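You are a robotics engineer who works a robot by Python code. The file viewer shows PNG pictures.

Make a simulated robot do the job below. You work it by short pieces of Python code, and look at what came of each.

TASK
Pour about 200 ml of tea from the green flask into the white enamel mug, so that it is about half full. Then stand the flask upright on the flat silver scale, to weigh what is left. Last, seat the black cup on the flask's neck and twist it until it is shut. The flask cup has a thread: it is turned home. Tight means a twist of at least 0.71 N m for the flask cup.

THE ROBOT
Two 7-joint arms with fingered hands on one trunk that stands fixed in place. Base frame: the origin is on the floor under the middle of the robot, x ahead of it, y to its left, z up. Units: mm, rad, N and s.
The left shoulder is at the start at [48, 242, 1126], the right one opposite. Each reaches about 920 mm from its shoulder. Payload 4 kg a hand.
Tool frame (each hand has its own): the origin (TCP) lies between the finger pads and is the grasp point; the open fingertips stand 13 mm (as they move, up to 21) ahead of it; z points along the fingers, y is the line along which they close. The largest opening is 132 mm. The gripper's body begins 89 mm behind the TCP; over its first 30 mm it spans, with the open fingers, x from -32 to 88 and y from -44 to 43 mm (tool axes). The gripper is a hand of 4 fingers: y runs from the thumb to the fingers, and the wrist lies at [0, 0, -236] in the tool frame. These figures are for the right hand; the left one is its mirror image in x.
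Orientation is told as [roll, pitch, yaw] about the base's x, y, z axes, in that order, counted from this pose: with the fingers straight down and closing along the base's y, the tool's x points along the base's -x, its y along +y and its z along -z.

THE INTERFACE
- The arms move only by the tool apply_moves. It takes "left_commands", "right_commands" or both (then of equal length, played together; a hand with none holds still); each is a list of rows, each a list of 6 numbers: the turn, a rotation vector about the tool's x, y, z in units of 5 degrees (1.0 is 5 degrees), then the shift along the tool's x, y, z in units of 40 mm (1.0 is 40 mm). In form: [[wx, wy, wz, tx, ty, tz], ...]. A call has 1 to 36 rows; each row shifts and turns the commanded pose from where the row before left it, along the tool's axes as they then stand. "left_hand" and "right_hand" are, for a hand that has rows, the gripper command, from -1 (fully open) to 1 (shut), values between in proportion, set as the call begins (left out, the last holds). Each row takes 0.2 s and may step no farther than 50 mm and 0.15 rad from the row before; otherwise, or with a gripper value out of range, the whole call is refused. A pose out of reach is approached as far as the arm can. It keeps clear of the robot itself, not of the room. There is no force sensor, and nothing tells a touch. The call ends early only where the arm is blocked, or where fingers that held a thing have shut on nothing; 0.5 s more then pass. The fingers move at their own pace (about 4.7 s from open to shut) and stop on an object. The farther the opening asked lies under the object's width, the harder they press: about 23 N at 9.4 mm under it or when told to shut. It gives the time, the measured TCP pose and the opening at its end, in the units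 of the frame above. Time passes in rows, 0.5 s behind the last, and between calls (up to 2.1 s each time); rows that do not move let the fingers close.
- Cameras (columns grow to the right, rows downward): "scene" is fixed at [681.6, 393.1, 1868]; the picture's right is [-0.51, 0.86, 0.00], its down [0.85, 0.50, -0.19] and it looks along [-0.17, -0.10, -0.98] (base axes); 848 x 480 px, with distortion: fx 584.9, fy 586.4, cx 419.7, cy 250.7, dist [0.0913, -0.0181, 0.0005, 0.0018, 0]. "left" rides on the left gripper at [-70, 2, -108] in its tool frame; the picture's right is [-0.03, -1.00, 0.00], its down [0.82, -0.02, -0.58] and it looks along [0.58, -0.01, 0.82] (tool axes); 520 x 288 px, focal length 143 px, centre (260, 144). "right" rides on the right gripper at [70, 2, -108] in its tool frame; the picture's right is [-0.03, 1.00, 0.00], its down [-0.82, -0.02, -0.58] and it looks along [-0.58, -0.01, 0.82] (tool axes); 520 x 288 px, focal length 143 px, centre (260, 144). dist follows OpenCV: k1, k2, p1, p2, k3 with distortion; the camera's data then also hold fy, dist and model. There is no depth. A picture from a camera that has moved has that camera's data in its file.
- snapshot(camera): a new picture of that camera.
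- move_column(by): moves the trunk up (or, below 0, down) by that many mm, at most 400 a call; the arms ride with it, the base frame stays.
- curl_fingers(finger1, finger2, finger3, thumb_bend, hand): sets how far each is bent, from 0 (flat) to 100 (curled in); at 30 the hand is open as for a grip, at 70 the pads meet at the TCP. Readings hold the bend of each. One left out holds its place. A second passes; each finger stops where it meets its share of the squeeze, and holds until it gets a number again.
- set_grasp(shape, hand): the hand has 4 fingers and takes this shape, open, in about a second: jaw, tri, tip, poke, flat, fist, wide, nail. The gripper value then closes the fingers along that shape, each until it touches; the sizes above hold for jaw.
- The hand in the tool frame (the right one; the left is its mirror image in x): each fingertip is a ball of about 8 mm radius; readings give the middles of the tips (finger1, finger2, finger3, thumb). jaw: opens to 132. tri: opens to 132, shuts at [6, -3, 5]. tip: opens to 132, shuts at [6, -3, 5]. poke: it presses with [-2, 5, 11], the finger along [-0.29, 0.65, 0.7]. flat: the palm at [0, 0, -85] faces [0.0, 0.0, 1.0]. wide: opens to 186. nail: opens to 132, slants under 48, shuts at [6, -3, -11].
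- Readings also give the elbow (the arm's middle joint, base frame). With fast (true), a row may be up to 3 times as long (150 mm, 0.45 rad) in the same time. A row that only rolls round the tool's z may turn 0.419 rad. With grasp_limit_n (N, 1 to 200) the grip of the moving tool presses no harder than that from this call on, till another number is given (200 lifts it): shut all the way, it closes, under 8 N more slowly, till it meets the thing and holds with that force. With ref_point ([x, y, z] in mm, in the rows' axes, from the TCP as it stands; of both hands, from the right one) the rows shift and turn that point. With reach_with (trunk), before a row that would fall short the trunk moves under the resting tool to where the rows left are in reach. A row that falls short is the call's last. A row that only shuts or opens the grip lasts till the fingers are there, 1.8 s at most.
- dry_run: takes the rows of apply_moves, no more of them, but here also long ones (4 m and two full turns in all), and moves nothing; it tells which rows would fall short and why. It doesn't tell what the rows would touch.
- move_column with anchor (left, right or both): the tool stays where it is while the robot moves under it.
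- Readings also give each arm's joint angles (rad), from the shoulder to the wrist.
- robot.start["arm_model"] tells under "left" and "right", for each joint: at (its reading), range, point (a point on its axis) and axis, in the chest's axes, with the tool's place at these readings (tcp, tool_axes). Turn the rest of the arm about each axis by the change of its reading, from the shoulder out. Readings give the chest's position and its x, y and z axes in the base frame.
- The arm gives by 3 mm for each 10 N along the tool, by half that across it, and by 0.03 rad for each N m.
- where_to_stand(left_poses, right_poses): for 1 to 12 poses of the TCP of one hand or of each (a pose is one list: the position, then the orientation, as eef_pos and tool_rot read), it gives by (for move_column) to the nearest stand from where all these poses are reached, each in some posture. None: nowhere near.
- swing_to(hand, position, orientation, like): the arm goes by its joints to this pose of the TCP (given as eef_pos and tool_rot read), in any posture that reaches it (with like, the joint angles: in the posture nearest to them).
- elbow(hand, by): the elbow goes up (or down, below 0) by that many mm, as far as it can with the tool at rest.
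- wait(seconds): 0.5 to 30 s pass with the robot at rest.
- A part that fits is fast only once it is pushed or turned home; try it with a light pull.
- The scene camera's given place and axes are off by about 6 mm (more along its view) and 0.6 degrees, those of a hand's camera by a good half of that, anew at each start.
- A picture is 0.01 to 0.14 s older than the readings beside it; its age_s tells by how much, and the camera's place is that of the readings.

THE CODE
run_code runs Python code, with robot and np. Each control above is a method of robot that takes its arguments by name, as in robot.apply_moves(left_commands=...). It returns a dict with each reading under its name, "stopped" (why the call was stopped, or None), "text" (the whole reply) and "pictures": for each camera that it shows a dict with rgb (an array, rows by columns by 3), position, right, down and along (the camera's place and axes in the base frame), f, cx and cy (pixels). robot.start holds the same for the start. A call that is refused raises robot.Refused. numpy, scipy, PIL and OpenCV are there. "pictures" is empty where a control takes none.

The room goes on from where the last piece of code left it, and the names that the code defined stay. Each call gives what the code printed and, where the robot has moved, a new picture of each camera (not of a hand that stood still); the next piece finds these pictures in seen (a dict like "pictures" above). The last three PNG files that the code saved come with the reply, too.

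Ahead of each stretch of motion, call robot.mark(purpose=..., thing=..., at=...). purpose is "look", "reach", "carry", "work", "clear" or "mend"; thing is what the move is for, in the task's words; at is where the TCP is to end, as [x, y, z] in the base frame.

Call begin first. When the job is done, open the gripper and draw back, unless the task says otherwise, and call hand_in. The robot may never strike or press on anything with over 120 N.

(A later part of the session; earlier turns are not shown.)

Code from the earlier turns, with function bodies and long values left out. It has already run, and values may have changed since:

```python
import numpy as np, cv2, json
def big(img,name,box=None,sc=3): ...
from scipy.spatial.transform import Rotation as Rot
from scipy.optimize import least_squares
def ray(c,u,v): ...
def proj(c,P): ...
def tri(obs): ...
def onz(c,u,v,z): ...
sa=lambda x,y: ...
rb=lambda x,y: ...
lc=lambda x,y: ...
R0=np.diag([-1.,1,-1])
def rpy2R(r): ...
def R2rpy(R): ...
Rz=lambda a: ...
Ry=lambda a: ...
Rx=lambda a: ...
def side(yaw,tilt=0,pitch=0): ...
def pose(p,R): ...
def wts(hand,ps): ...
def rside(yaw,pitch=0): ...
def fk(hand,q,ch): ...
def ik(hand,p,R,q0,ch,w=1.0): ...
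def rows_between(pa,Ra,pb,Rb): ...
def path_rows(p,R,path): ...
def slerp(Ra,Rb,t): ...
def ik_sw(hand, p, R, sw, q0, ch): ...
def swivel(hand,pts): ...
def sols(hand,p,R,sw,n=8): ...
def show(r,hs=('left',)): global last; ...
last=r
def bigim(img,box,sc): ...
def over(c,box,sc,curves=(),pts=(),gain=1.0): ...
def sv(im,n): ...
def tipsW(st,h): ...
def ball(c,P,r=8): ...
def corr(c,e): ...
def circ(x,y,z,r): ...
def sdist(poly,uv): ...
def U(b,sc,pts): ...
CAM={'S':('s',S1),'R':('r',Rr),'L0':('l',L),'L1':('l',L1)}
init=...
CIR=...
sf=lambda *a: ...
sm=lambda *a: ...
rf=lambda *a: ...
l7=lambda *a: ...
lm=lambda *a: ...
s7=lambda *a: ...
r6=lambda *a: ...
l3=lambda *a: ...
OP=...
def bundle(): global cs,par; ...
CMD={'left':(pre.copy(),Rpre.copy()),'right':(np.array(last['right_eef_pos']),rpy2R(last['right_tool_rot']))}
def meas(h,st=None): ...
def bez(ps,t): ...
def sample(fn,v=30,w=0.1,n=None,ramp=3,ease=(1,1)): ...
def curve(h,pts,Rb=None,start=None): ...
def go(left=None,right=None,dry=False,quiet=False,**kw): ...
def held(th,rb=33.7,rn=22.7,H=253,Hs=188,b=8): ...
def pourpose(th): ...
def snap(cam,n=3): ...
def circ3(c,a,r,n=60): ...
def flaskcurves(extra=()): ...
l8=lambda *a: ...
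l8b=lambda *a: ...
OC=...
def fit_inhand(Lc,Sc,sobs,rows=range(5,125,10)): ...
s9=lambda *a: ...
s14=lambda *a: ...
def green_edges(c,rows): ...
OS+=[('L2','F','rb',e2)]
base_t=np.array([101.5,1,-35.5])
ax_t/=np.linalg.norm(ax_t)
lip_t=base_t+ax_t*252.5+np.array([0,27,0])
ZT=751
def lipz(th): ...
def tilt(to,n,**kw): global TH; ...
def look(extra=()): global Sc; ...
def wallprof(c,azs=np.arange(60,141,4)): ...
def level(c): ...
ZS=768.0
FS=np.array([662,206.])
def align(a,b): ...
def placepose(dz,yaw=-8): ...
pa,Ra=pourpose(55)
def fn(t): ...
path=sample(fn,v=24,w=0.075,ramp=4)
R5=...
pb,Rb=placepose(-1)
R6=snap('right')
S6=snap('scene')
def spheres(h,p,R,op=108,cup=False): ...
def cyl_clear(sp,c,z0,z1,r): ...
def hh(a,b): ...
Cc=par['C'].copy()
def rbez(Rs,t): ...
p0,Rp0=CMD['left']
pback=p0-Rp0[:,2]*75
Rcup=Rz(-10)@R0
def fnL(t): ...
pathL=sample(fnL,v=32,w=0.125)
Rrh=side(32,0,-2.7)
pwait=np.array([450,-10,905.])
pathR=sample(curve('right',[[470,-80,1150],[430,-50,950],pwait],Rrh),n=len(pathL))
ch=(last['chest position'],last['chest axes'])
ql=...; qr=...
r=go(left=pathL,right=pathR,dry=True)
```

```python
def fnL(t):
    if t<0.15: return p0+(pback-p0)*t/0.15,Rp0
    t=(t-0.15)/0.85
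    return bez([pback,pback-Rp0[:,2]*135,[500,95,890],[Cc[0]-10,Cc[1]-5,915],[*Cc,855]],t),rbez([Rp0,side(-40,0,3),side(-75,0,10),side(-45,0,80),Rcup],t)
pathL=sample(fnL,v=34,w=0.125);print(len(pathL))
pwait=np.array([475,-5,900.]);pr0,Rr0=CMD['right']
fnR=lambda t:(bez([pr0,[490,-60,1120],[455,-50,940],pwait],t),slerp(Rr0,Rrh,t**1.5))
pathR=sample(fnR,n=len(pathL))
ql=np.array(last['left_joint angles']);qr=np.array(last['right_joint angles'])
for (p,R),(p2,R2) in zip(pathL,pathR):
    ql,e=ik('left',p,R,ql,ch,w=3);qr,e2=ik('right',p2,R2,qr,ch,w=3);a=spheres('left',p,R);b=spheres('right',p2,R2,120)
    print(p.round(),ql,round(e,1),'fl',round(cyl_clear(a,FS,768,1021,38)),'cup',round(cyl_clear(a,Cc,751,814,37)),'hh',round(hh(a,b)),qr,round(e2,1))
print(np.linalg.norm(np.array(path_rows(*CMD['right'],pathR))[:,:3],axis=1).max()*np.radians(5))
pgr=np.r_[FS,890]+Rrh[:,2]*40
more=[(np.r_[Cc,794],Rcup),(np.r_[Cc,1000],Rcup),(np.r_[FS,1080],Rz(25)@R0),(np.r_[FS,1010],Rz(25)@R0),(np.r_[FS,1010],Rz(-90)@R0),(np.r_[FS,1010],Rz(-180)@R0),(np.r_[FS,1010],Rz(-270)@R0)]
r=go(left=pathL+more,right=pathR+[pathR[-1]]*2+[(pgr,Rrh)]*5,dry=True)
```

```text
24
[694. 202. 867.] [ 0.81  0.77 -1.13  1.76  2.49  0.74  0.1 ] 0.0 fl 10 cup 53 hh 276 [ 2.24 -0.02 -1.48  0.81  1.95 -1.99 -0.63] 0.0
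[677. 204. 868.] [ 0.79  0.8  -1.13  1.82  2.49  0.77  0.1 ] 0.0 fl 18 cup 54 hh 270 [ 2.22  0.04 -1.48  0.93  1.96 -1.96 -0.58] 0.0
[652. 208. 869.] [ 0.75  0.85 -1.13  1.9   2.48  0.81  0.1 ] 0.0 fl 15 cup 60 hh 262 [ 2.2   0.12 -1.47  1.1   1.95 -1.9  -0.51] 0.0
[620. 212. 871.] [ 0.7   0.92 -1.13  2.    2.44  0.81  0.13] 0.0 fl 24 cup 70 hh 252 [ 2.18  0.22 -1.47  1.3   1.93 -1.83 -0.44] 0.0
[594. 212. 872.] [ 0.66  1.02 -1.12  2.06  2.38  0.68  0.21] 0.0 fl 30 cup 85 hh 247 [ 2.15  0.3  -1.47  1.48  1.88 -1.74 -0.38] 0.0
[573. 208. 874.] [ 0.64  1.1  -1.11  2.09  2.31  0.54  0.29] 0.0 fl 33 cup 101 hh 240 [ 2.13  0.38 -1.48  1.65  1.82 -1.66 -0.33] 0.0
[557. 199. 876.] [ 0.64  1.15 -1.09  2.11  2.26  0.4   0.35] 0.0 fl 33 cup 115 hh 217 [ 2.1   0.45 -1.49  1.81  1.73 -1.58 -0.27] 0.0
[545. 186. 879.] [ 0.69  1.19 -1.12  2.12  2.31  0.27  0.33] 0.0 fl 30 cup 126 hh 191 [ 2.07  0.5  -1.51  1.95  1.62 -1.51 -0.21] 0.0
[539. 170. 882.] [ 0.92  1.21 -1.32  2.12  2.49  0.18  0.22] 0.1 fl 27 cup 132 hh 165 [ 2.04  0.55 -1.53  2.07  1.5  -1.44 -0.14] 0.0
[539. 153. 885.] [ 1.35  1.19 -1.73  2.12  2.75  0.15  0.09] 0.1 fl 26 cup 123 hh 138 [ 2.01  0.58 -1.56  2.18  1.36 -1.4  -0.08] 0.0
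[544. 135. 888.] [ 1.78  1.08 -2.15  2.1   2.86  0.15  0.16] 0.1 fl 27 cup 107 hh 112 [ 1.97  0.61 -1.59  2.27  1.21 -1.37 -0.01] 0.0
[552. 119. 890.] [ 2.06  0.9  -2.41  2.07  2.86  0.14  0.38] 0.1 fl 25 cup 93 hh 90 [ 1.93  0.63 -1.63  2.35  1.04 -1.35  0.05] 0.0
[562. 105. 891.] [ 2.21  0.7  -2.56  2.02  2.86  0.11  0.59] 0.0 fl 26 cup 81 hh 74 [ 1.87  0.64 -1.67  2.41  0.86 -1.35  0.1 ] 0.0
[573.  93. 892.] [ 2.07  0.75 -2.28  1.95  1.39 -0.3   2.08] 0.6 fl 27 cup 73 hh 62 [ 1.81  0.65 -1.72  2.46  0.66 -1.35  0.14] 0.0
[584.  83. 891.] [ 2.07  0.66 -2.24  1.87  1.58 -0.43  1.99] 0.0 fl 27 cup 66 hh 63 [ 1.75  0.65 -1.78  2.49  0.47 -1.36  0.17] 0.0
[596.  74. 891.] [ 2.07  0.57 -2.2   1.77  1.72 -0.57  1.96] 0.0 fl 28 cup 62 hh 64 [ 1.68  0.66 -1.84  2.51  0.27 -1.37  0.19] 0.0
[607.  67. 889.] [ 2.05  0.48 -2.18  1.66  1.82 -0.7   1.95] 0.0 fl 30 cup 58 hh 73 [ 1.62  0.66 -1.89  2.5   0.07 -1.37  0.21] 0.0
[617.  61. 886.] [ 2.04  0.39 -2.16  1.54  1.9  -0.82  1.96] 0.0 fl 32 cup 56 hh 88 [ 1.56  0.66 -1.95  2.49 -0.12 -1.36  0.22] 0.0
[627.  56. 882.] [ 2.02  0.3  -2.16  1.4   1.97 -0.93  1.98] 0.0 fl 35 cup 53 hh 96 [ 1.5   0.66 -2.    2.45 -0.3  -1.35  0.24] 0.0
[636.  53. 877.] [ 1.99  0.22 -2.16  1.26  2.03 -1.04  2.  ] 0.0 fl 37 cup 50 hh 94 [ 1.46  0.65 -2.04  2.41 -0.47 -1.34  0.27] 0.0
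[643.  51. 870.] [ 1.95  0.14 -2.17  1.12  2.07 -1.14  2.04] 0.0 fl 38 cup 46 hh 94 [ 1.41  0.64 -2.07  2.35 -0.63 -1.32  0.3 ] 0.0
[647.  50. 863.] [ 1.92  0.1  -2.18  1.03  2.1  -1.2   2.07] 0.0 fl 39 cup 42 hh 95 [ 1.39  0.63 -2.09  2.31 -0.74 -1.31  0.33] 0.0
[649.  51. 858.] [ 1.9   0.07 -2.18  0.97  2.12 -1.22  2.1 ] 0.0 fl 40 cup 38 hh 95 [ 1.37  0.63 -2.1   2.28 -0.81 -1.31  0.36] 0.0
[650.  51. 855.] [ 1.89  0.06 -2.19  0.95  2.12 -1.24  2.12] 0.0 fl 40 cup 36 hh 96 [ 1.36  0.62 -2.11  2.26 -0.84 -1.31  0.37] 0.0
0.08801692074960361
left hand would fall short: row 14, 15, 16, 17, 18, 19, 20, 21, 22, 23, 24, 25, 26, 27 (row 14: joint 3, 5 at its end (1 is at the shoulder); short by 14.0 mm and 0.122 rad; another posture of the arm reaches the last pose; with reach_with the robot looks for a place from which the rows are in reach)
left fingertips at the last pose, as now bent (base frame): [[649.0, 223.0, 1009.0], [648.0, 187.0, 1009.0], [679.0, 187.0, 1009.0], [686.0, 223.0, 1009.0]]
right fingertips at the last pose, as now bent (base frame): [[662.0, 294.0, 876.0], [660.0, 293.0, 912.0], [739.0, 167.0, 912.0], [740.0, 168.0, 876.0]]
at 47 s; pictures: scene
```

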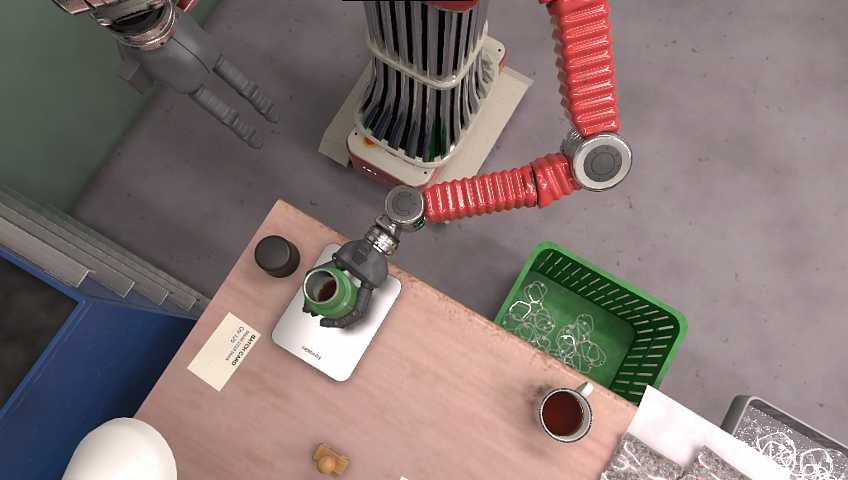

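```python
ql0=np.array(last['left_joint angles'])
qa,_=ik('left',pback,Rp0,ql0,ch,w=3);qa2,_=ik('left',pback-Rp0[:,2]*20,Rp0,qa,ch,w=3)
print(qa,swivel('left',fk('left',qa,ch)[2]))
pc=np.r_[Cc,860]
qc,e=ik_sw('left',pc,Rcup,85,np.array([1.53,.14,-1.62,.94,1.49,-1.42,2.38]),ch);print(qc,e)
ts=np.linspace(0,1,25)
def mk(x): 
    q1=qa+(qa2-qa)*x[0]+np.array([0,0,0,0,0,-x[1],0]);return [qa,q1,x[2:9],qc]
def cost(x):
    Q=[bez(mk(x),t) for t in ts];PR=[fk('left',q,ch)[:2] for q in Q];res=[]
    P=np.array([p for p,R in PR])
    for (p,R),t in zip(PR,ts):
        a=spheres('left',p,R);res+=[3*max(0,24+min(t*60,10)-cyl_clear(a,FS,768,1021,38)),3*max(0,35-cyl_clear(a,Cc,751,814,37)),3*max(0,815-(a[0][:,2]-a[1]).min())]
    return np.r_[res,np.diff(P,axis=0).ravel(),200*np.diff(Q,axis=0).ravel()]
o=least_squares(cost,np.r_[3,.4,(qa+2*qc)/3],max_nfev=40);QB=mk(o.x);print(o.x)
dA=pback-fk('left',qa,ch)[0]
def fnL(t):
    if t<0.15: return p0+(pback-p0)*t/0.15,Rp0
    p,R,_=fk('left',bez(QB,(t-0.15)/0.85),ch);U_,_,V_=np.linalg.svd(R);return p,U_@V_
pathL=sample(fnL,v=34,w=0.125);pathL[-1]=(pc,Rcup);print(len(pathL))
pathR=sample(fnR,n=len(pathL))
ql=ql0.copy()
for (p,R),(p2,R2) in zip(pathL,pathR):
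    ql,e=ik('left',p,R,ql,ch,w=3);a=spheres('left',p,R);b=spheres('right',p2,R2,120)
    print(p.round(),R[:,2],ql,round(e,1),'fl',round(cyl_clear(a,FS,768,1021,38)),'cup',round(cyl_clear(a,Cc,751,814,37)),'hh',round(hh(a,b)))
r=go(left=pathL+more,right=pathR+[pathR[-1]]*2+[(pgr,Rrh)]*5,dry=True)
```

```text
[ 0.71  0.89 -1.13  1.98  2.46  0.85  0.11] 74.6659876703267
[ 1.6   0.15 -1.5   0.95  1.47 -1.57  2.2 ] 2.2583444570770298e-13
[11.44  0.37  1.79  0.8  -1.17  1.59  2.03 -1.19  1.65]
29
[694. 202. 867.] [ 0.99 -0.14 -0.05] [ 0.81  0.77 -1.13  1.76  2.49  0.74  0.1 ] 0.0 fl 10 cup 53 hh 277
[677. 204. 868.] [ 0.99 -0.14 -0.05] [ 0.79  0.8  -1.13  1.82  2.49  0.77  0.1 ] 0.0 fl 18 cup 54 hh 272
[652. 208. 869.] [ 0.99 -0.14 -0.05] [ 0.75  0.85 -1.13  1.9   2.48  0.81  0.1 ] 0.0 fl 15 cup 60 hh 265
[619. 209. 870.] [ 0.99 -0.15 -0.05] [ 0.7   0.91 -1.13  2.01  2.45  0.85  0.11] 0.0 fl 22 cup 67 hh 255
[589. 197. 877.] [ 0.97 -0.22 -0.04] [ 0.66  0.96 -1.14  2.1   2.42  0.82  0.14] 0.0 fl 26 cup 77 hh 238
[566. 178. 892.] [ 0.95 -0.32 -0.02] [ 0.65  1.   -1.13  2.17  2.38  0.75  0.19] 0.0 fl 30 cup 95 hh 217
[552. 156. 911.] [ 0.91 -0.42  0.01] [ 0.65  1.03 -1.12  2.2   2.35  0.65  0.26] 0.0 fl 31 cup 115 hh 183
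[545. 134. 928.] [ 0.85 -0.53  0.04] [ 0.66  1.03 -1.09  2.21  2.33  0.53  0.32] 0.0 fl 35 cup 132 hh 142
[540. 112. 943.] [ 0.78 -0.62  0.05] [ 0.69  1.02 -1.07  2.2   2.32  0.4   0.38] 0.0 fl 44 cup 125 hh 104
[539.  91. 956.] [ 0.7  -0.71  0.05] [ 0.73  1.   -1.05  2.17  2.34  0.25  0.42] 0.0 fl 54 cup 121 hh 70
[539.  72. 966.] [ 0.62 -0.79  0.03] [ 0.82  0.99 -1.09  2.13  2.39  0.12  0.46] 0.0 fl 62 cup 120 hh 41
[543.  55. 972.] [ 0.53 -0.85 -0.01] [ 0.97  0.98 -1.18  2.07  2.45  0.    0.51] 0.0 fl 70 cup 119 hh 21
[548.  42. 975.] [ 0.44 -0.9  -0.08] [ 1.15  0.96 -1.32  2.    2.47 -0.11  0.6 ] 0.0 fl 72 cup 118 hh 10
[557.  32. 974.] [ 0.36 -0.92 -0.16] [ 1.32  0.92 -1.45  1.93  2.47 -0.21  0.72] 0.0 fl 72 cup 114 hh 7
[567.  25. 972.] [ 0.3  -0.92 -0.26] [ 1.47  0.88 -1.57  1.85  2.45 -0.31  0.85] 0.0 fl 63 cup 109 hh 19
[578.  22. 968.] [ 0.25 -0.9  -0.36] [ 1.6   0.82 -1.67  1.77  2.43 -0.4   0.98] 0.0 fl 49 cup 103 hh 23
[590.  22. 964.] [ 0.21 -0.87 -0.46] [ 1.7   0.76 -1.76  1.69  2.41 -0.49  1.1 ] 0.0 fl 37 cup 97 hh 38
[601.  23. 959.] [ 0.18 -0.82 -0.55] [ 1.78  0.7  -1.83  1.62  2.4  -0.57  1.21] 0.0 fl 32 cup 92 hh 56
[612.  25. 953.] [ 0.15 -0.76 -0.64] [ 1.85  0.64 -1.9   1.54  2.39 -0.65  1.32] 0.0 fl 32 cup 87 hh 75
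[621.  29. 948.] [ 0.13 -0.69 -0.71] [ 1.91  0.57 -1.96  1.47  2.38 -0.72  1.42] 0.0 fl 32 cup 83 hh 86
[630.  33. 941.] [ 0.11 -0.61 -0.78] [ 1.95  0.5  -2.01  1.4   2.37 -0.79  1.51] 0.0 fl 34 cup 79 hh 90
[637.  37. 934.] [ 0.09 -0.53 -0.84] [ 1.98  0.43 -2.07  1.33  2.36 -0.86  1.61] 0.0 fl 34 cup 75 hh 95
[643.  41. 926.] [ 0.08 -0.45 -0.89] [ 2.    0.36 -2.12  1.26  2.35 -0.92  1.69] 0.0 fl 35 cup 72 hh 98
[648.  45. 916.] [ 0.06 -0.35 -0.93] [ 2.01  0.29 -2.17  1.19  2.35 -0.98  1.78] 0.0 fl 36 cup 68 hh 102
[651.  48. 904.] [ 0.04 -0.26 -0.97] [ 2.01  0.21 -2.22  1.13  2.34 -1.04  1.86] 0.0 fl 36 cup 63 hh 102
[652.  50. 890.] [ 0.03 -0.16 -0.99] [ 2.    0.14 -2.27  1.06  2.33 -1.1   1.94] 0.0 fl 37 cup 57 hh 102
[652.  51. 876.] [ 0.01 -0.08 -1.  ] [ 1.98  0.08 -2.31  1.01  2.31 -1.14  2.01] 0.0 fl 37 cup 50 hh 101
[650.  51. 866.] [ 0.   -0.03 -1.  ] [ 1.97  0.03 -2.33  0.97  2.31 -1.16  2.05] 0.0 fl 39 cup 44 hh 97
[650.  51. 860.] [ 0.  0. -1.] [ 1.96  0.01 -2.35  0.95  2.3  -1.17  2.07] 0.0 fl 40 cup 40 hh 96
every row is in reach
left fingertips at the last pose, as now bent (base frame): [[649.0, 223.0, 1009.0], [648.0, 187.0, 1009.0], [679.0, 187.0, 1009.0], [686.0, 223.0, 1009.0]]
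right fingertips at the last pose, as now bent (base frame): [[662.0, 294.0, 876.0], [661.0, 293.0, 912.0], [739.0, 167.0, 912.0], [741.0, 168.0, 876.0]]
at 47 s; pictures: scene
```

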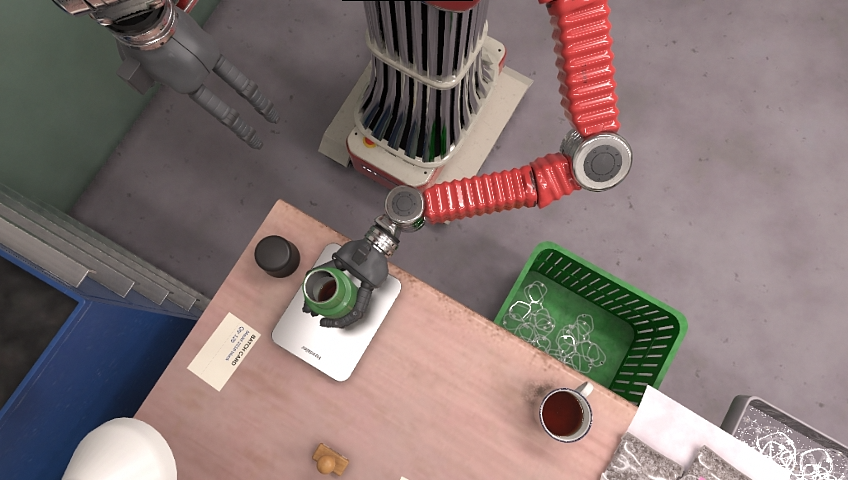

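```python
pwait=np.array([485,-25,900.])
fnR=lambda t:(bez([pr0,[535,-130,1160],[490,-170,990],pwait],t),slerp(Rr0,Rrh,t**1.5))
pathR=sample(fnR,n=len(pathL));qr=np.array(last['right_joint angles']);cl=[]
for (p,R),(p2,R2) in zip(pathL,pathR):
    qr,e=ik('right',p2,R2,qr,ch,w=3);cl.append((round(hh(spheres('left',p,R),spheres('right',p2,R2,120))),round(qr[3],2)))
print(cl)
r=go(left=pathL+more,right=pathR+[pathR[-1]]*2+[(pgr,Rrh)]*5,dry=True)
if r['text'].startswith('every') and min(c[0] for c in cl)>45:
    robot.mark(purpose='clear',thing='green flask',at=pback.tolist())
    r=go(left=[CMD['left']]*11,left_hand=-0.7)
```

```text
[(279, np.float64(0.78)), (279, np.float64(0.86)), (280, np.float64(0.97)), (280, np.float64(1.12)), (275, np.float64(1.26)), (260, np.float64(1.4)), (226, np.float64(1.54)), (190, np.float64(1.67)), (157, np.float64(1.8)), (127, np.float64(1.91)), (100, np.float64(2.01)), (77, np.float64(2.11)), (60, np.float64(2.19)), (50, np.float64(2.27)), (44, np.float64(2.34)), (43, np.float64(2.4)), (50, np.float64(2.45)), (56, np.float64(2.49)), (62, np.float64(2.51)), (72, np.float64(2.51)), (84, np.float64(2.51)), (96, np.float64(2.51)), (109, np.float64(2.49)), (121, np.float64(2.45)), (118, np.float64(2.41)), (111, np.float64(2.35)), (106, np.float64(2.31)), (100, np.float64(2.27)), (97, np.float64(2.26))]
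right hand would fall short: row 20, 21, 22 (row 20: joint 4 at its end (1 is at the shoulder); short by 12.0 mm and 0.07 rad; another posture of the arm reaches the last pose; with reach_with the robot looks for a place from which the rows are in reach)
left fingertips at the last pose, as now bent (base frame): [[649.0, 223.0, 1009.0], [648.0, 187.0, 1009.0], [679.0, 187.0, 1009.0], [686.0, 223.0, 1009.0]]
right fingertips at the last pose, as now bent (base frame): [[662.0, 294.0, 876.0], [660.0, 293.0, 912.0], [739.0, 168.0, 912.0], [740.0, 168.0, 876.0]]
at 47 s; pictures: scene
```

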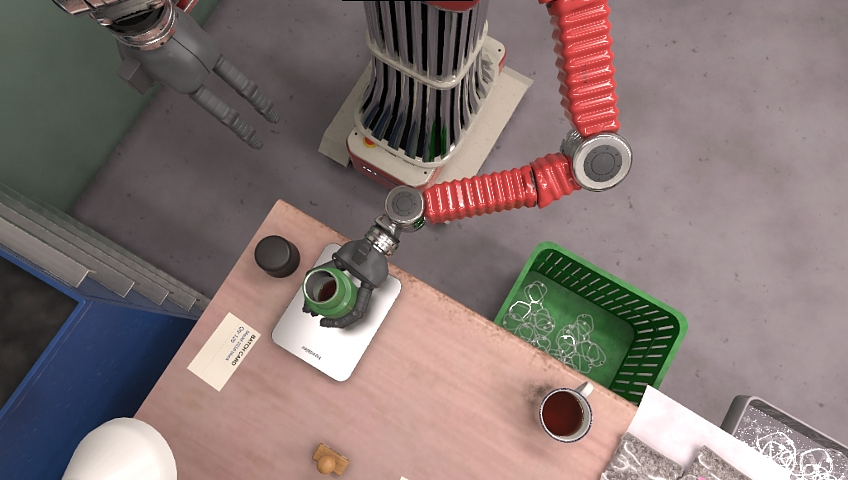

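```python
pwait=np.array([490,-55,895.]);n=len(pathL);SL=[spheres('left',p,R) for p,R in pathL]
pf=np.array([min(1,(i+1)/4,(n-i)/4) for i in range(n)]);tt=np.cumsum(pf)/pf.sum();RS=[slerp(Rr0,Rrh,t**1.5) for t in tt]
def mkR(x): return [(bez([pr0,x[:3],x[3:],pwait],t),R) for t,R in zip(tt,RS)]
def cost(x):
    pa=mkR(x);res=[]
    for (p,R),a in zip(pa,SL):
        b=spheres('right',p,R,120);res+=[3*max(0,70-hh(a,b)),3*max(0,305-np.linalg.norm(p-R[:,2]*236-[48,-242,1126])),3*max(0,790-(b[0][:,2]-b[1]).min())]
    return np.r_[res,np.diff([p for p,R in pa],axis=0).ravel()]
o=least_squares(cost,[535,-130,1160,490,-170,990]);pathR=mkR(o.x);print(o.x,o.fun[:3*n].max())
print(np.array([p for p,R in pathR])[::3])
r=go(left=pathL+more,right=pathR+[pathR[-1]]*2+[(pgr,Rrh)]*5,dry=True)
if r['text'].startswith('every') and o.fun[:3*n].max()<40:
    robot.mark(purpose='clear',thing='green flask',at=pback.tolist())
    r=go(left=[CMD['left']]*11,left_hand=-0.7)
```

```text
[ 433.67  -47.93 1145.45  652.7  -146.88 1169.69] 11.833751200640677
[[ 539.45   18.42 1227.59]
 [ 519.57    0.04 1208.27]
 [ 510.73  -24.98 1187.09]
 [ 516.09  -48.7  1167.71]
 [ 529.11  -69.08 1146.38]
 [ 543.25  -84.08 1119.33]
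 [ 551.97  -91.67 1082.81]
 [ 548.72  -89.79 1033.05]
 [ 526.97  -76.41  966.31]
 [ 494.59  -57.6   902.84]]
every row is in reach
left fingertips at the last pose, as now bent (base frame): [[649.0, 223.0, 1009.0], [648.0, 187.0, 1009.0], [679.0, 187.0, 1009.0], [686.0, 223.0, 1009.0]]
right fingertips at the last pose, as now bent (base frame): [[662.0, 294.0, 876.0], [661.0, 293.0, 912.0], [739.0, 167.0, 912.0], [741.0, 168.0, 876.0]]
t 50.9 stopped None
left [702.2, 198.9, 865.5] [-0.198, -1.524, 0.062] w 112.6 q [0.826, 0.752, -1.126, 1.737, 2.501, 0.733, 0.089] el [239.7, 460.3, 925.8] 
  tips [[-17.8, 63.7, 4.9], [18.6, 64.1, 4.3], [18.0, -64.2, 5.1], [-17.6, -64.2, 5.2]] [36.0, 36.0, 36.0, 36.0]
  err [ 0.35 -1.61 -1.23] [ 0.09 -0.08  0.21]
["left joints allow a turn about the tool's z of: [4.014, -3.84]"]
at 51 s; pictures: scene, left
```

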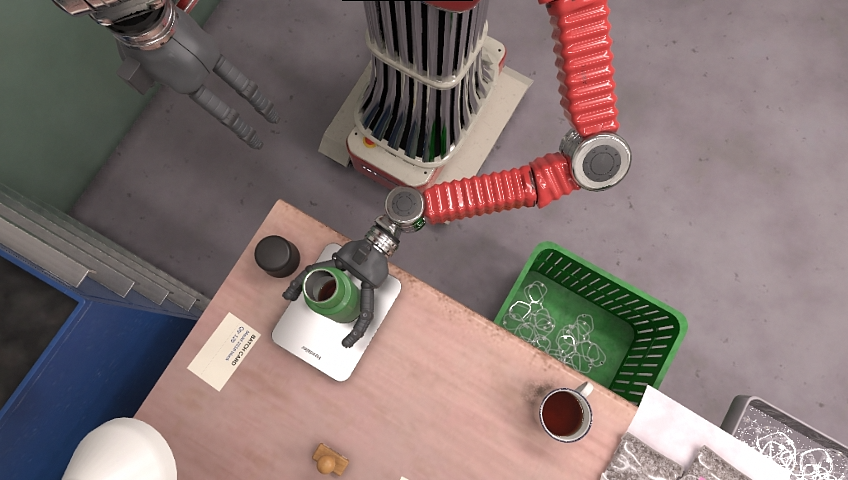

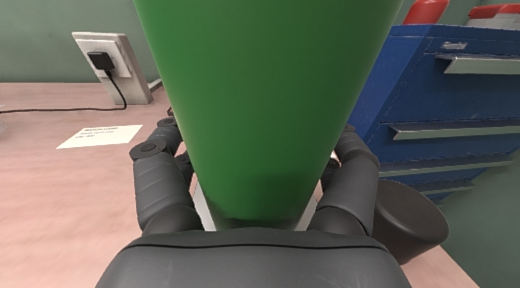

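```python
robot.mark(purpose='reach',thing='black cup',at=[*Cc.tolist(),796])
r=go(left=pathL,right=pathR,left_hand=-0.65,right_hand=-0.7)
S7=snap('scene');L7=snap('left');R7=snap('right');st7=last
def fl(c,z=ZS): return [circ(*c,z+h,r_)[::3] for h,r_ in((1,37.5),(189.5,38),(194.7,27.2),(251.5,27.2),(252,22.6))]
cupc=[circ(*CIR[k](par))[::3] for k in('ctop','cbot')]
sv(over(S7,(265,235,405,385),8,fl(FS)),'a.png');sv(over(L7,(0,0,520,288),3.5,fl(FS)+cupc),'b.png');sv(over(R7,(0,0,520,288),3.5,fl(FS)+cupc),'c.png')
```

```text
t 57.9 stopped None
left [649.9, 51.1, 860.0] [-0.003, 0.002, -0.176] w 107.1 q [1.883, 0.07, -2.159, 0.951, 2.098, -1.251, 2.124] el [397.4, 243.4, 1187.4] 
  tips [[-18.2, 62.2, 5.2], [18.1, 61.9, 5.8], [17.5, -61.7, 5.2], [-17.8, -62.0, 4.6]] [37.0, 37.0, 37.0, 38.0]
right [490.2, -54.1, 896.0] [3.113, -1.525, -2.553] w 109.6 q [1.091, 0.859, -1.798, 2.251, -0.953, -1.002, 0.316] el [254.8, -492.5, 983.3] 
  tips [[18.1, 64.5, 4.7], [-18.2, 63.6, 4.7], [-18.1, -63.7, 5.6], [18.3, -63.6, 4.8]] [36.0, 36.0, 36.0, 37.0]
  err [0.38 0.37 0.  ] [-0.15  0.14 -0.08]
  err [0.2 0.9 1. ] [0.02 0.11 0.09]
["left joints allow a turn about the tool's z of: [5.061, -1.047]", "right joints allow a turn about the tool's z of: [5.411, -3.665]"]
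at 58 s; pictures: scene, right, left, a.png, b.png, c.png
```

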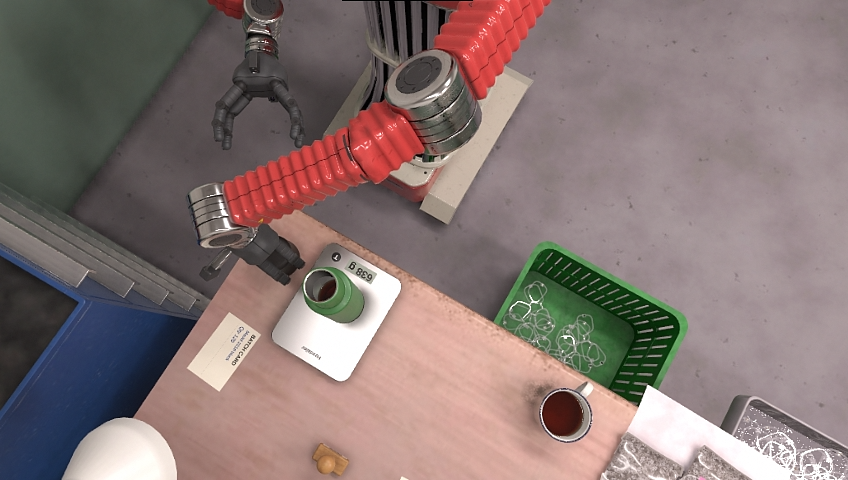

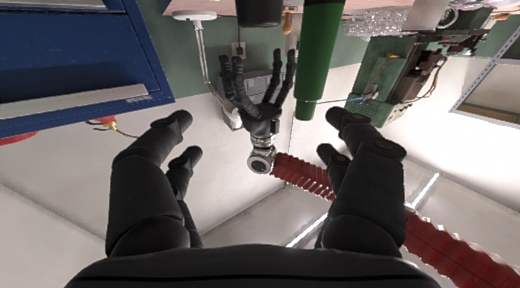

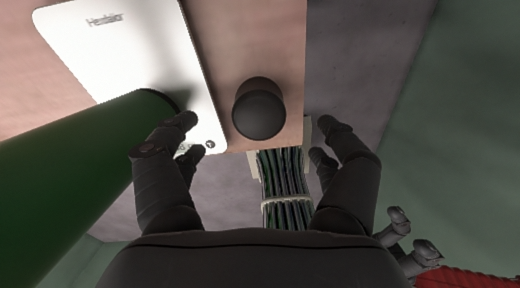

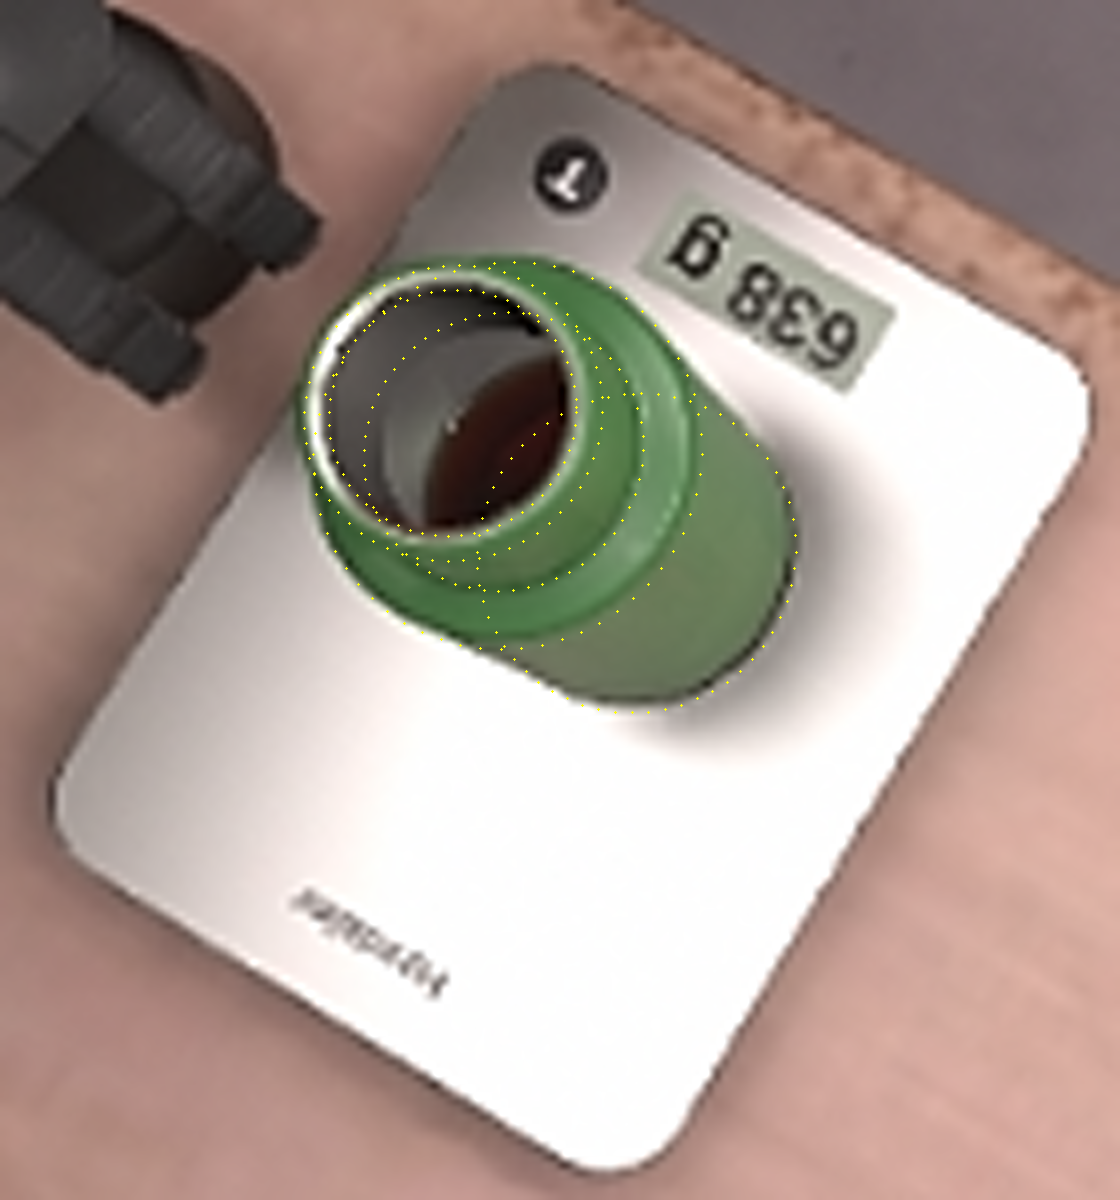

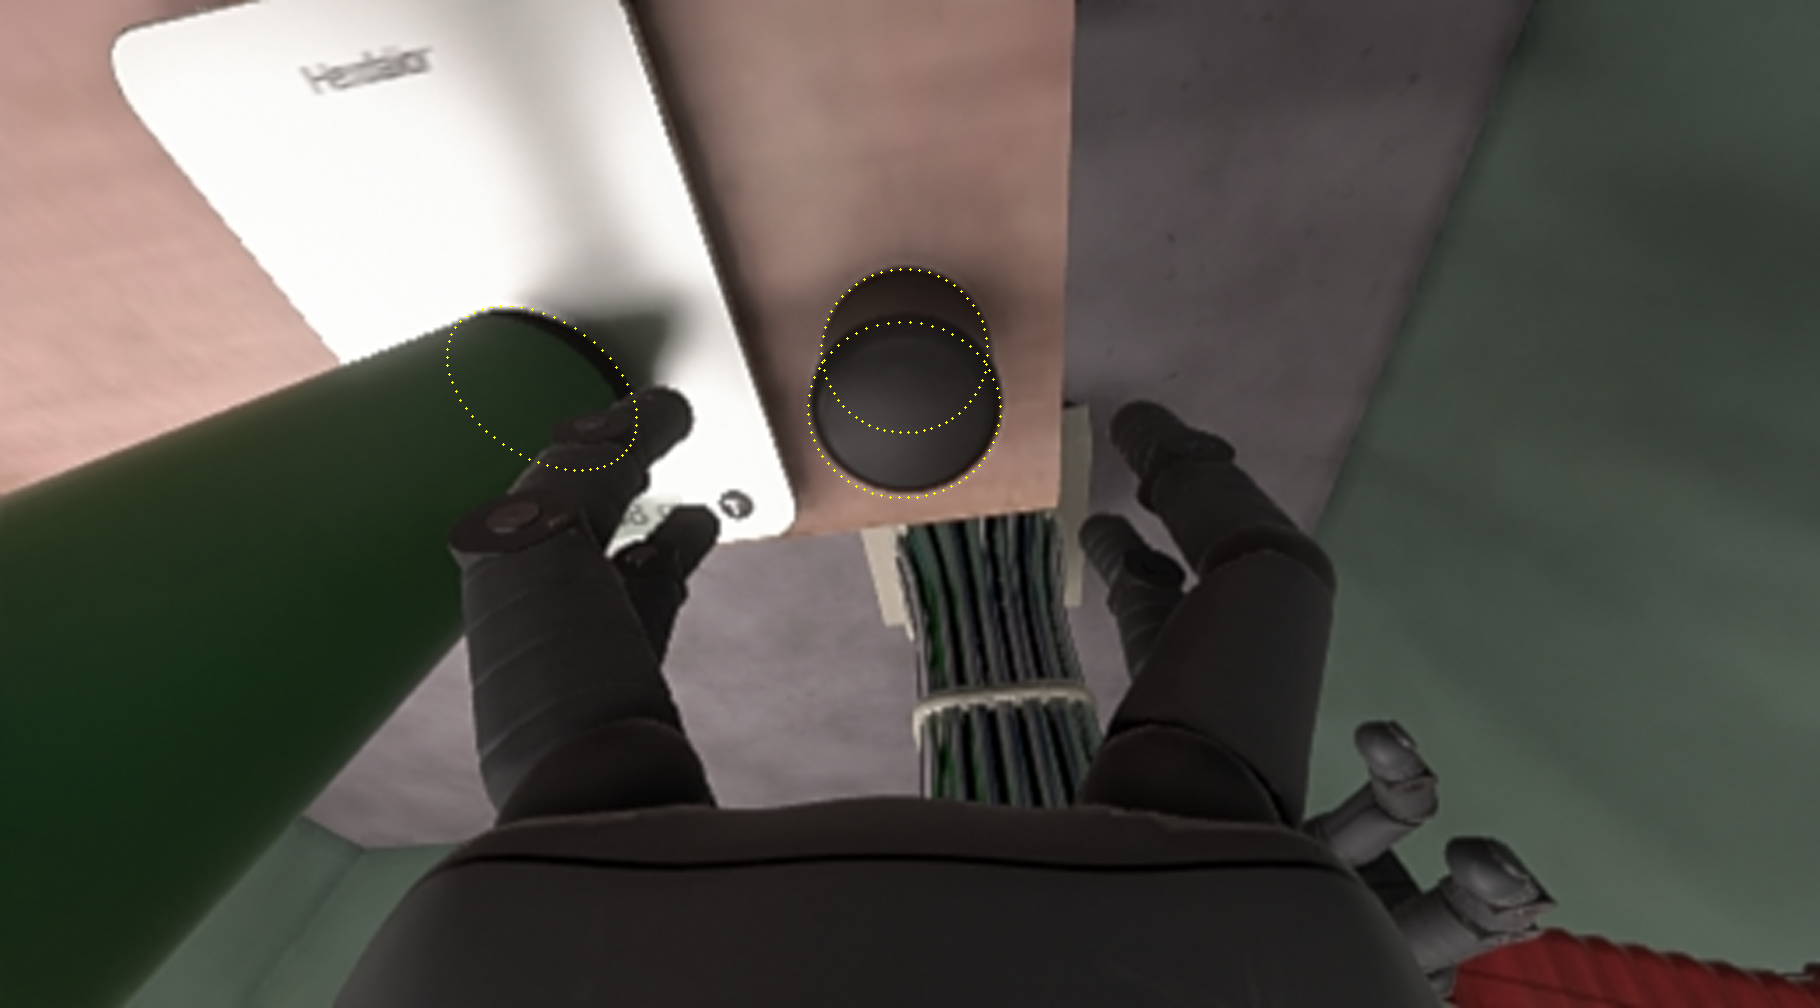

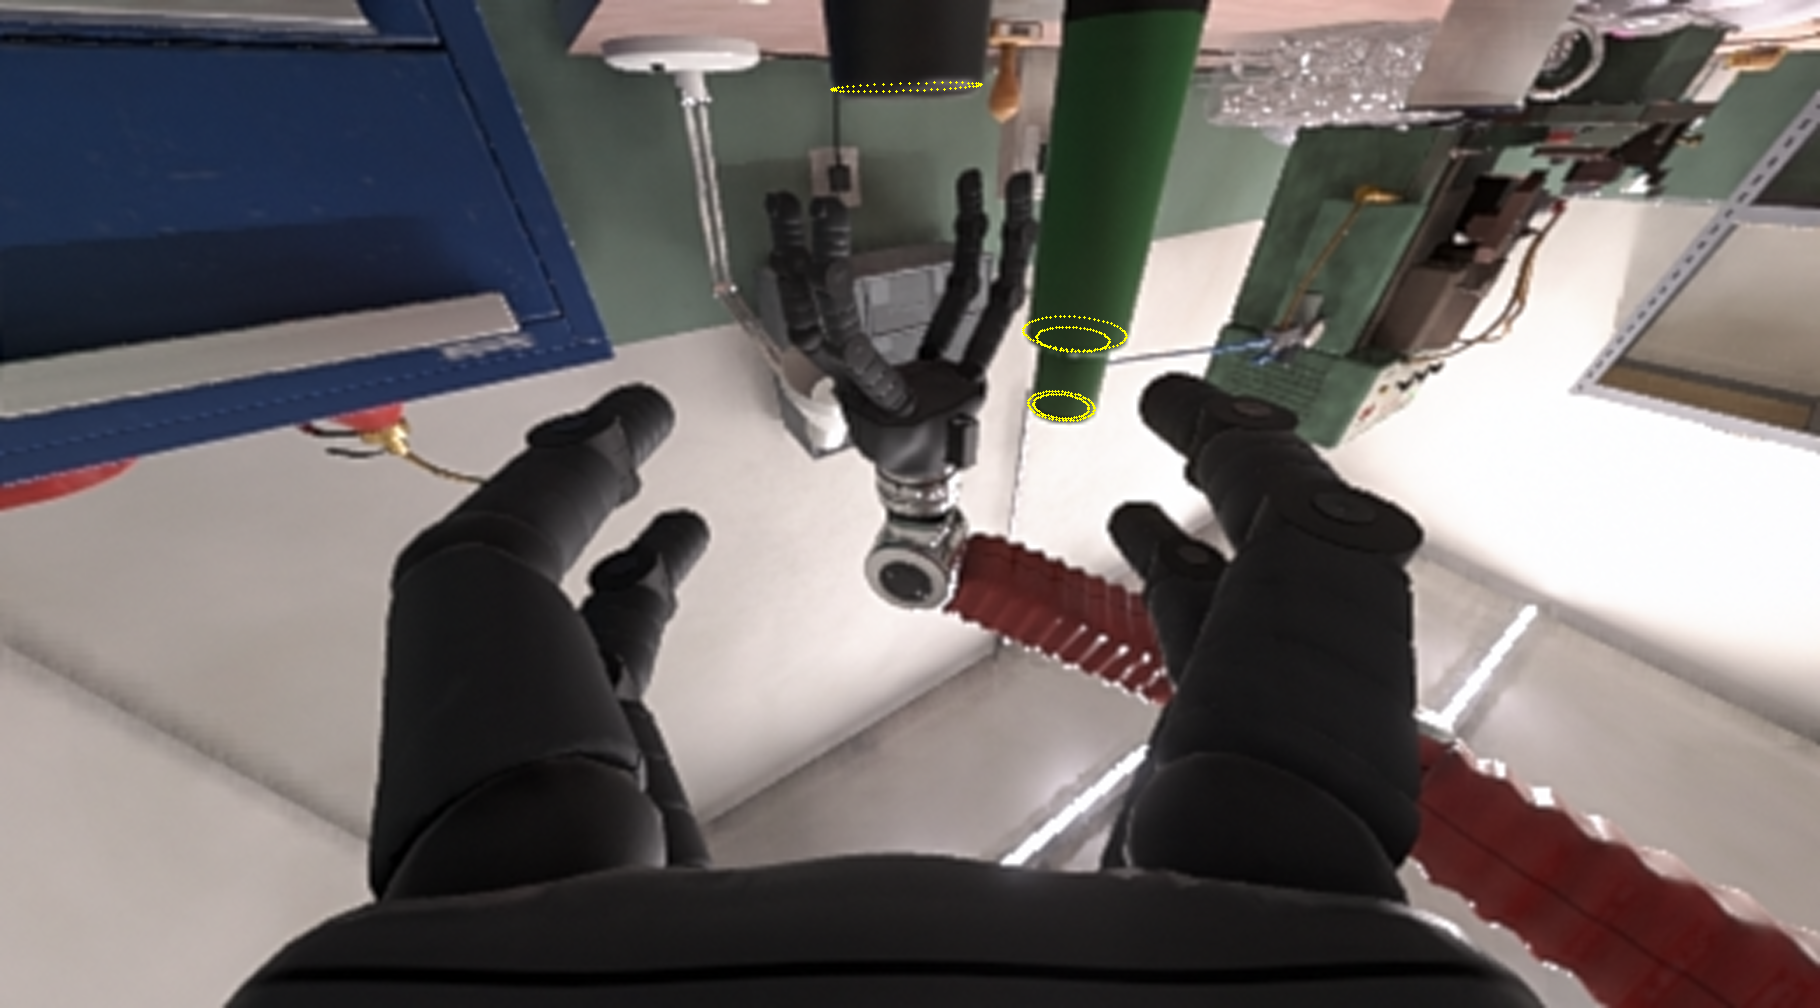

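```python
CAM['L7']=('l',L7['raw']);CAM['R7']=('r',R7['raw'])
u35=lambda *a:U((0,0),3.5,a);s8=lambda *a:U((265,235),8,a)
init['G']=[662,205.]
CIR.update({'gin':lambda p:(*p['G'],p['zs'][0]+p['H'][0]-.5,p['ri'][0]),'gtop':lambda p:(*p['G'],p['zs'][0]+p['H'][0]-1,p['rn'][0]),'gsh':lambda p:(*p['G'],p['zs'][0]+p['Hs'][0],p['rb'][0]),'gbot':lambda p:(*p['G'],p['zs'][0]+1,p['rb'][0]-.5)})
OC+=[('L7','ctop',u35(811,403,1000,403,905,494)),('L7','cbot',u35(905,266)),('L7','gbot',u35(505,309,600,357)),('R7','gtop',u35(1062,422)),
('S','gin',s8(325,405,447,280,568,400,440,534)),('S','gsh',s8(520,254,500,641,692,440)),('S','gbot',s8(796,550,635,710,745,665))]
OS+=[('L7','G','rb',u35(2,496,345,362,128,1004,400,700)),('R7','C','rcw',u35(825,20,829,70,991,20,986,70)),('R7','G','rb',u35(1063,30,1034,280,1198,30,1141,280)),('R7','G','rn',u35(1034,380,1104,380))]
OP[7][1].append(('L7',u35(736,504)));OP[6][1].append(('L7',u35(366,70)))
for k in par: init[k]=par[k]
bundle()
Cc=par['C'].copy();FS=par['G'].copy()
pcg=np.r_[Cc,797]-[.3,.3,0]
robot.mark(purpose='reach',thing='black cup',at=pcg.tolist())
r=go(left=sample(curve('left',[pcg]),n=6,ramp=2),left_hand=-0.25)
L8=snap('left');cupc=[circ(*CIR[k](par))[::3] for k in('ctop','cbot')]
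sv(over(L8,(130,50,390,240),6,cupc+[ball(L8,p) for p in tipsW(last,'left')],gain=1.6),'b.png')
```

```text
s [ 1.63  1.32 -1.52 -0.15 -0.57  0.27] +- [1.92 1.63 1.6  0.09 0.1  0.09]
r [ 1.41 -0.38  2.97  0.3   0.17 -0.01] +- [0.73 0.74 0.92 0.11 0.09 0.09]
l [ 1.44 -2.15 -6.83 -0.25  0.4  -0.21] +- [0.5  0.4  0.41 0.07 0.08 0.06]
zt [750.69] +- [0.6]
zs [768.74] +- [0.5]
F [595.43 353.51] +- [0.4 0.4]
H [252.34] +- [0.65]
Hs [189.46] +- [0.75]
Hn [194.65] +- [0.77]
rb [37.81] +- [0.14]
rn [27.16] +- [0.26]
ri [22.67] +- [0.26]
M [632.69 639.62] +- [0.62 0.44]
Hm [77.18] +- [0.67]
rm [43.03] +- [0.21]
rmi [38.24] +- [0.52]
C [649.63  50.72] +- [0.45 0.48]
Hc [62.67] +- [0.85]
rc [33.3] +- [0.33]
rcb [37.6] +- [0.42]
rmo [40.81] +- [0.31]
rcw [34.76] +- [0.3]
G [660.98 205.99] +- [0.38 0.52]
rms 1.0808004947136178 4.611768282490807
[[913.39  88.91]
 [907.93  12.31]
 [789.17  97.29]
 [782.88  21.59]
 [581.31 229.94]
 [605.25 230.3 ]
 [768.95 200.31]
 [593.87 145.29]]
t 59.5 stopped None
left [651.1, 50.4, 798.8] [-0.003, 0.002, -0.178] w 81.8 q [1.77, 0.061, -2.136, 0.909, 2.011, -1.201, 2.131] el [400.8, 237.5, 1142.1] 
  tips [[-17.8, 49.5, 6.1], [17.9, 48.8, 4.7], [17.6, -49.2, 6.5], [-17.7, -49.0, 4.9]] [45.0, 45.0, 45.0, 46.0]
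  err [ 1.77 -0.02  1.8 ] [-0.15  0.14 -0.2 ]
["left joints allow a turn about the tool's z of: [5.061, -0.873]"]
at 59 s; pictures: scene, left, b.png
```

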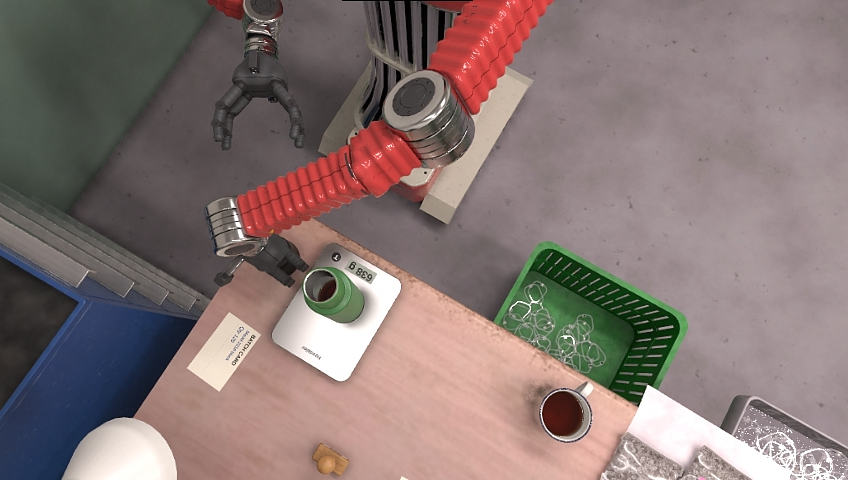

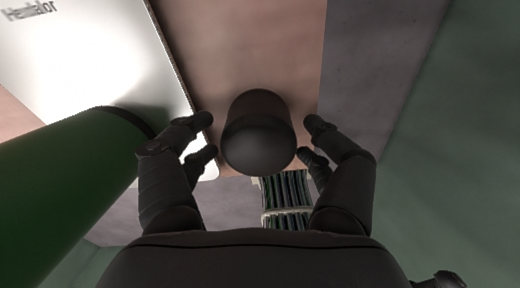

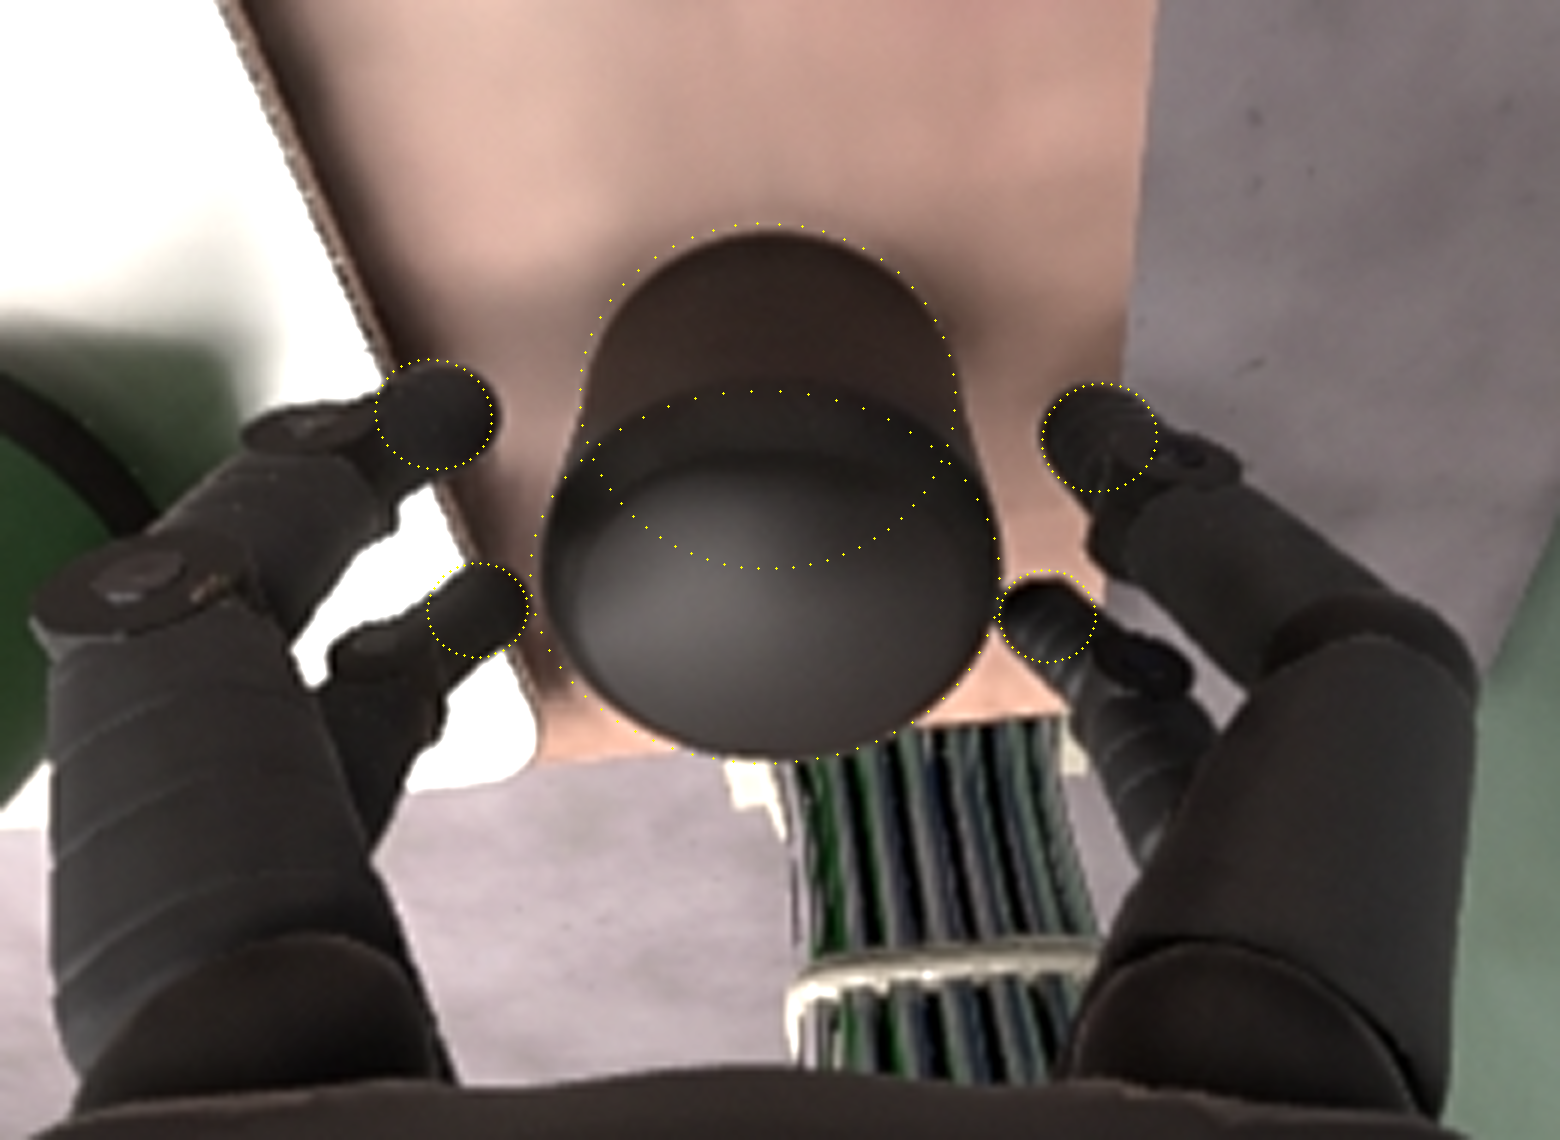

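```python
pcg=CMD['left'][0]+[-1.5,0,-5]
path=sample(curve('left',[pcg]),n=1)
r=go(left=path+[path[-1]]*5,left_hand=1)
L8=snap('left');R8=snap('right');st8=last
sv(over(L8,(130,50,390,240),6,cupc+[ball(L8,p) for p in tipsW(last,'left')],gain=1.6),'b.png')
```

```text
t 61.1 stopped None
left [648.6, 49.9, 791.5] [-0.003, 0.002, -0.176] w 57.5 q [1.763, 0.063, -2.138, 0.916, 2.005, -1.192, 2.138] el [403.1, 239.7, 1138.1] 
  tips [[-17.7, 36.9, 5.8], [18.0, 35.3, 5.0], [17.6, -36.1, 4.9], [-19.1, -35.8, 5.9]] [53.0, 53.0, 53.0, 52.0]
  err [ 0.77 -0.52 -0.5 ] [-0.15  0.14 -0.08]
["left joints allow a turn about the tool's z of: [5.061, -0.873]"]
at 61 s; pictures: scene, left, b.png
```

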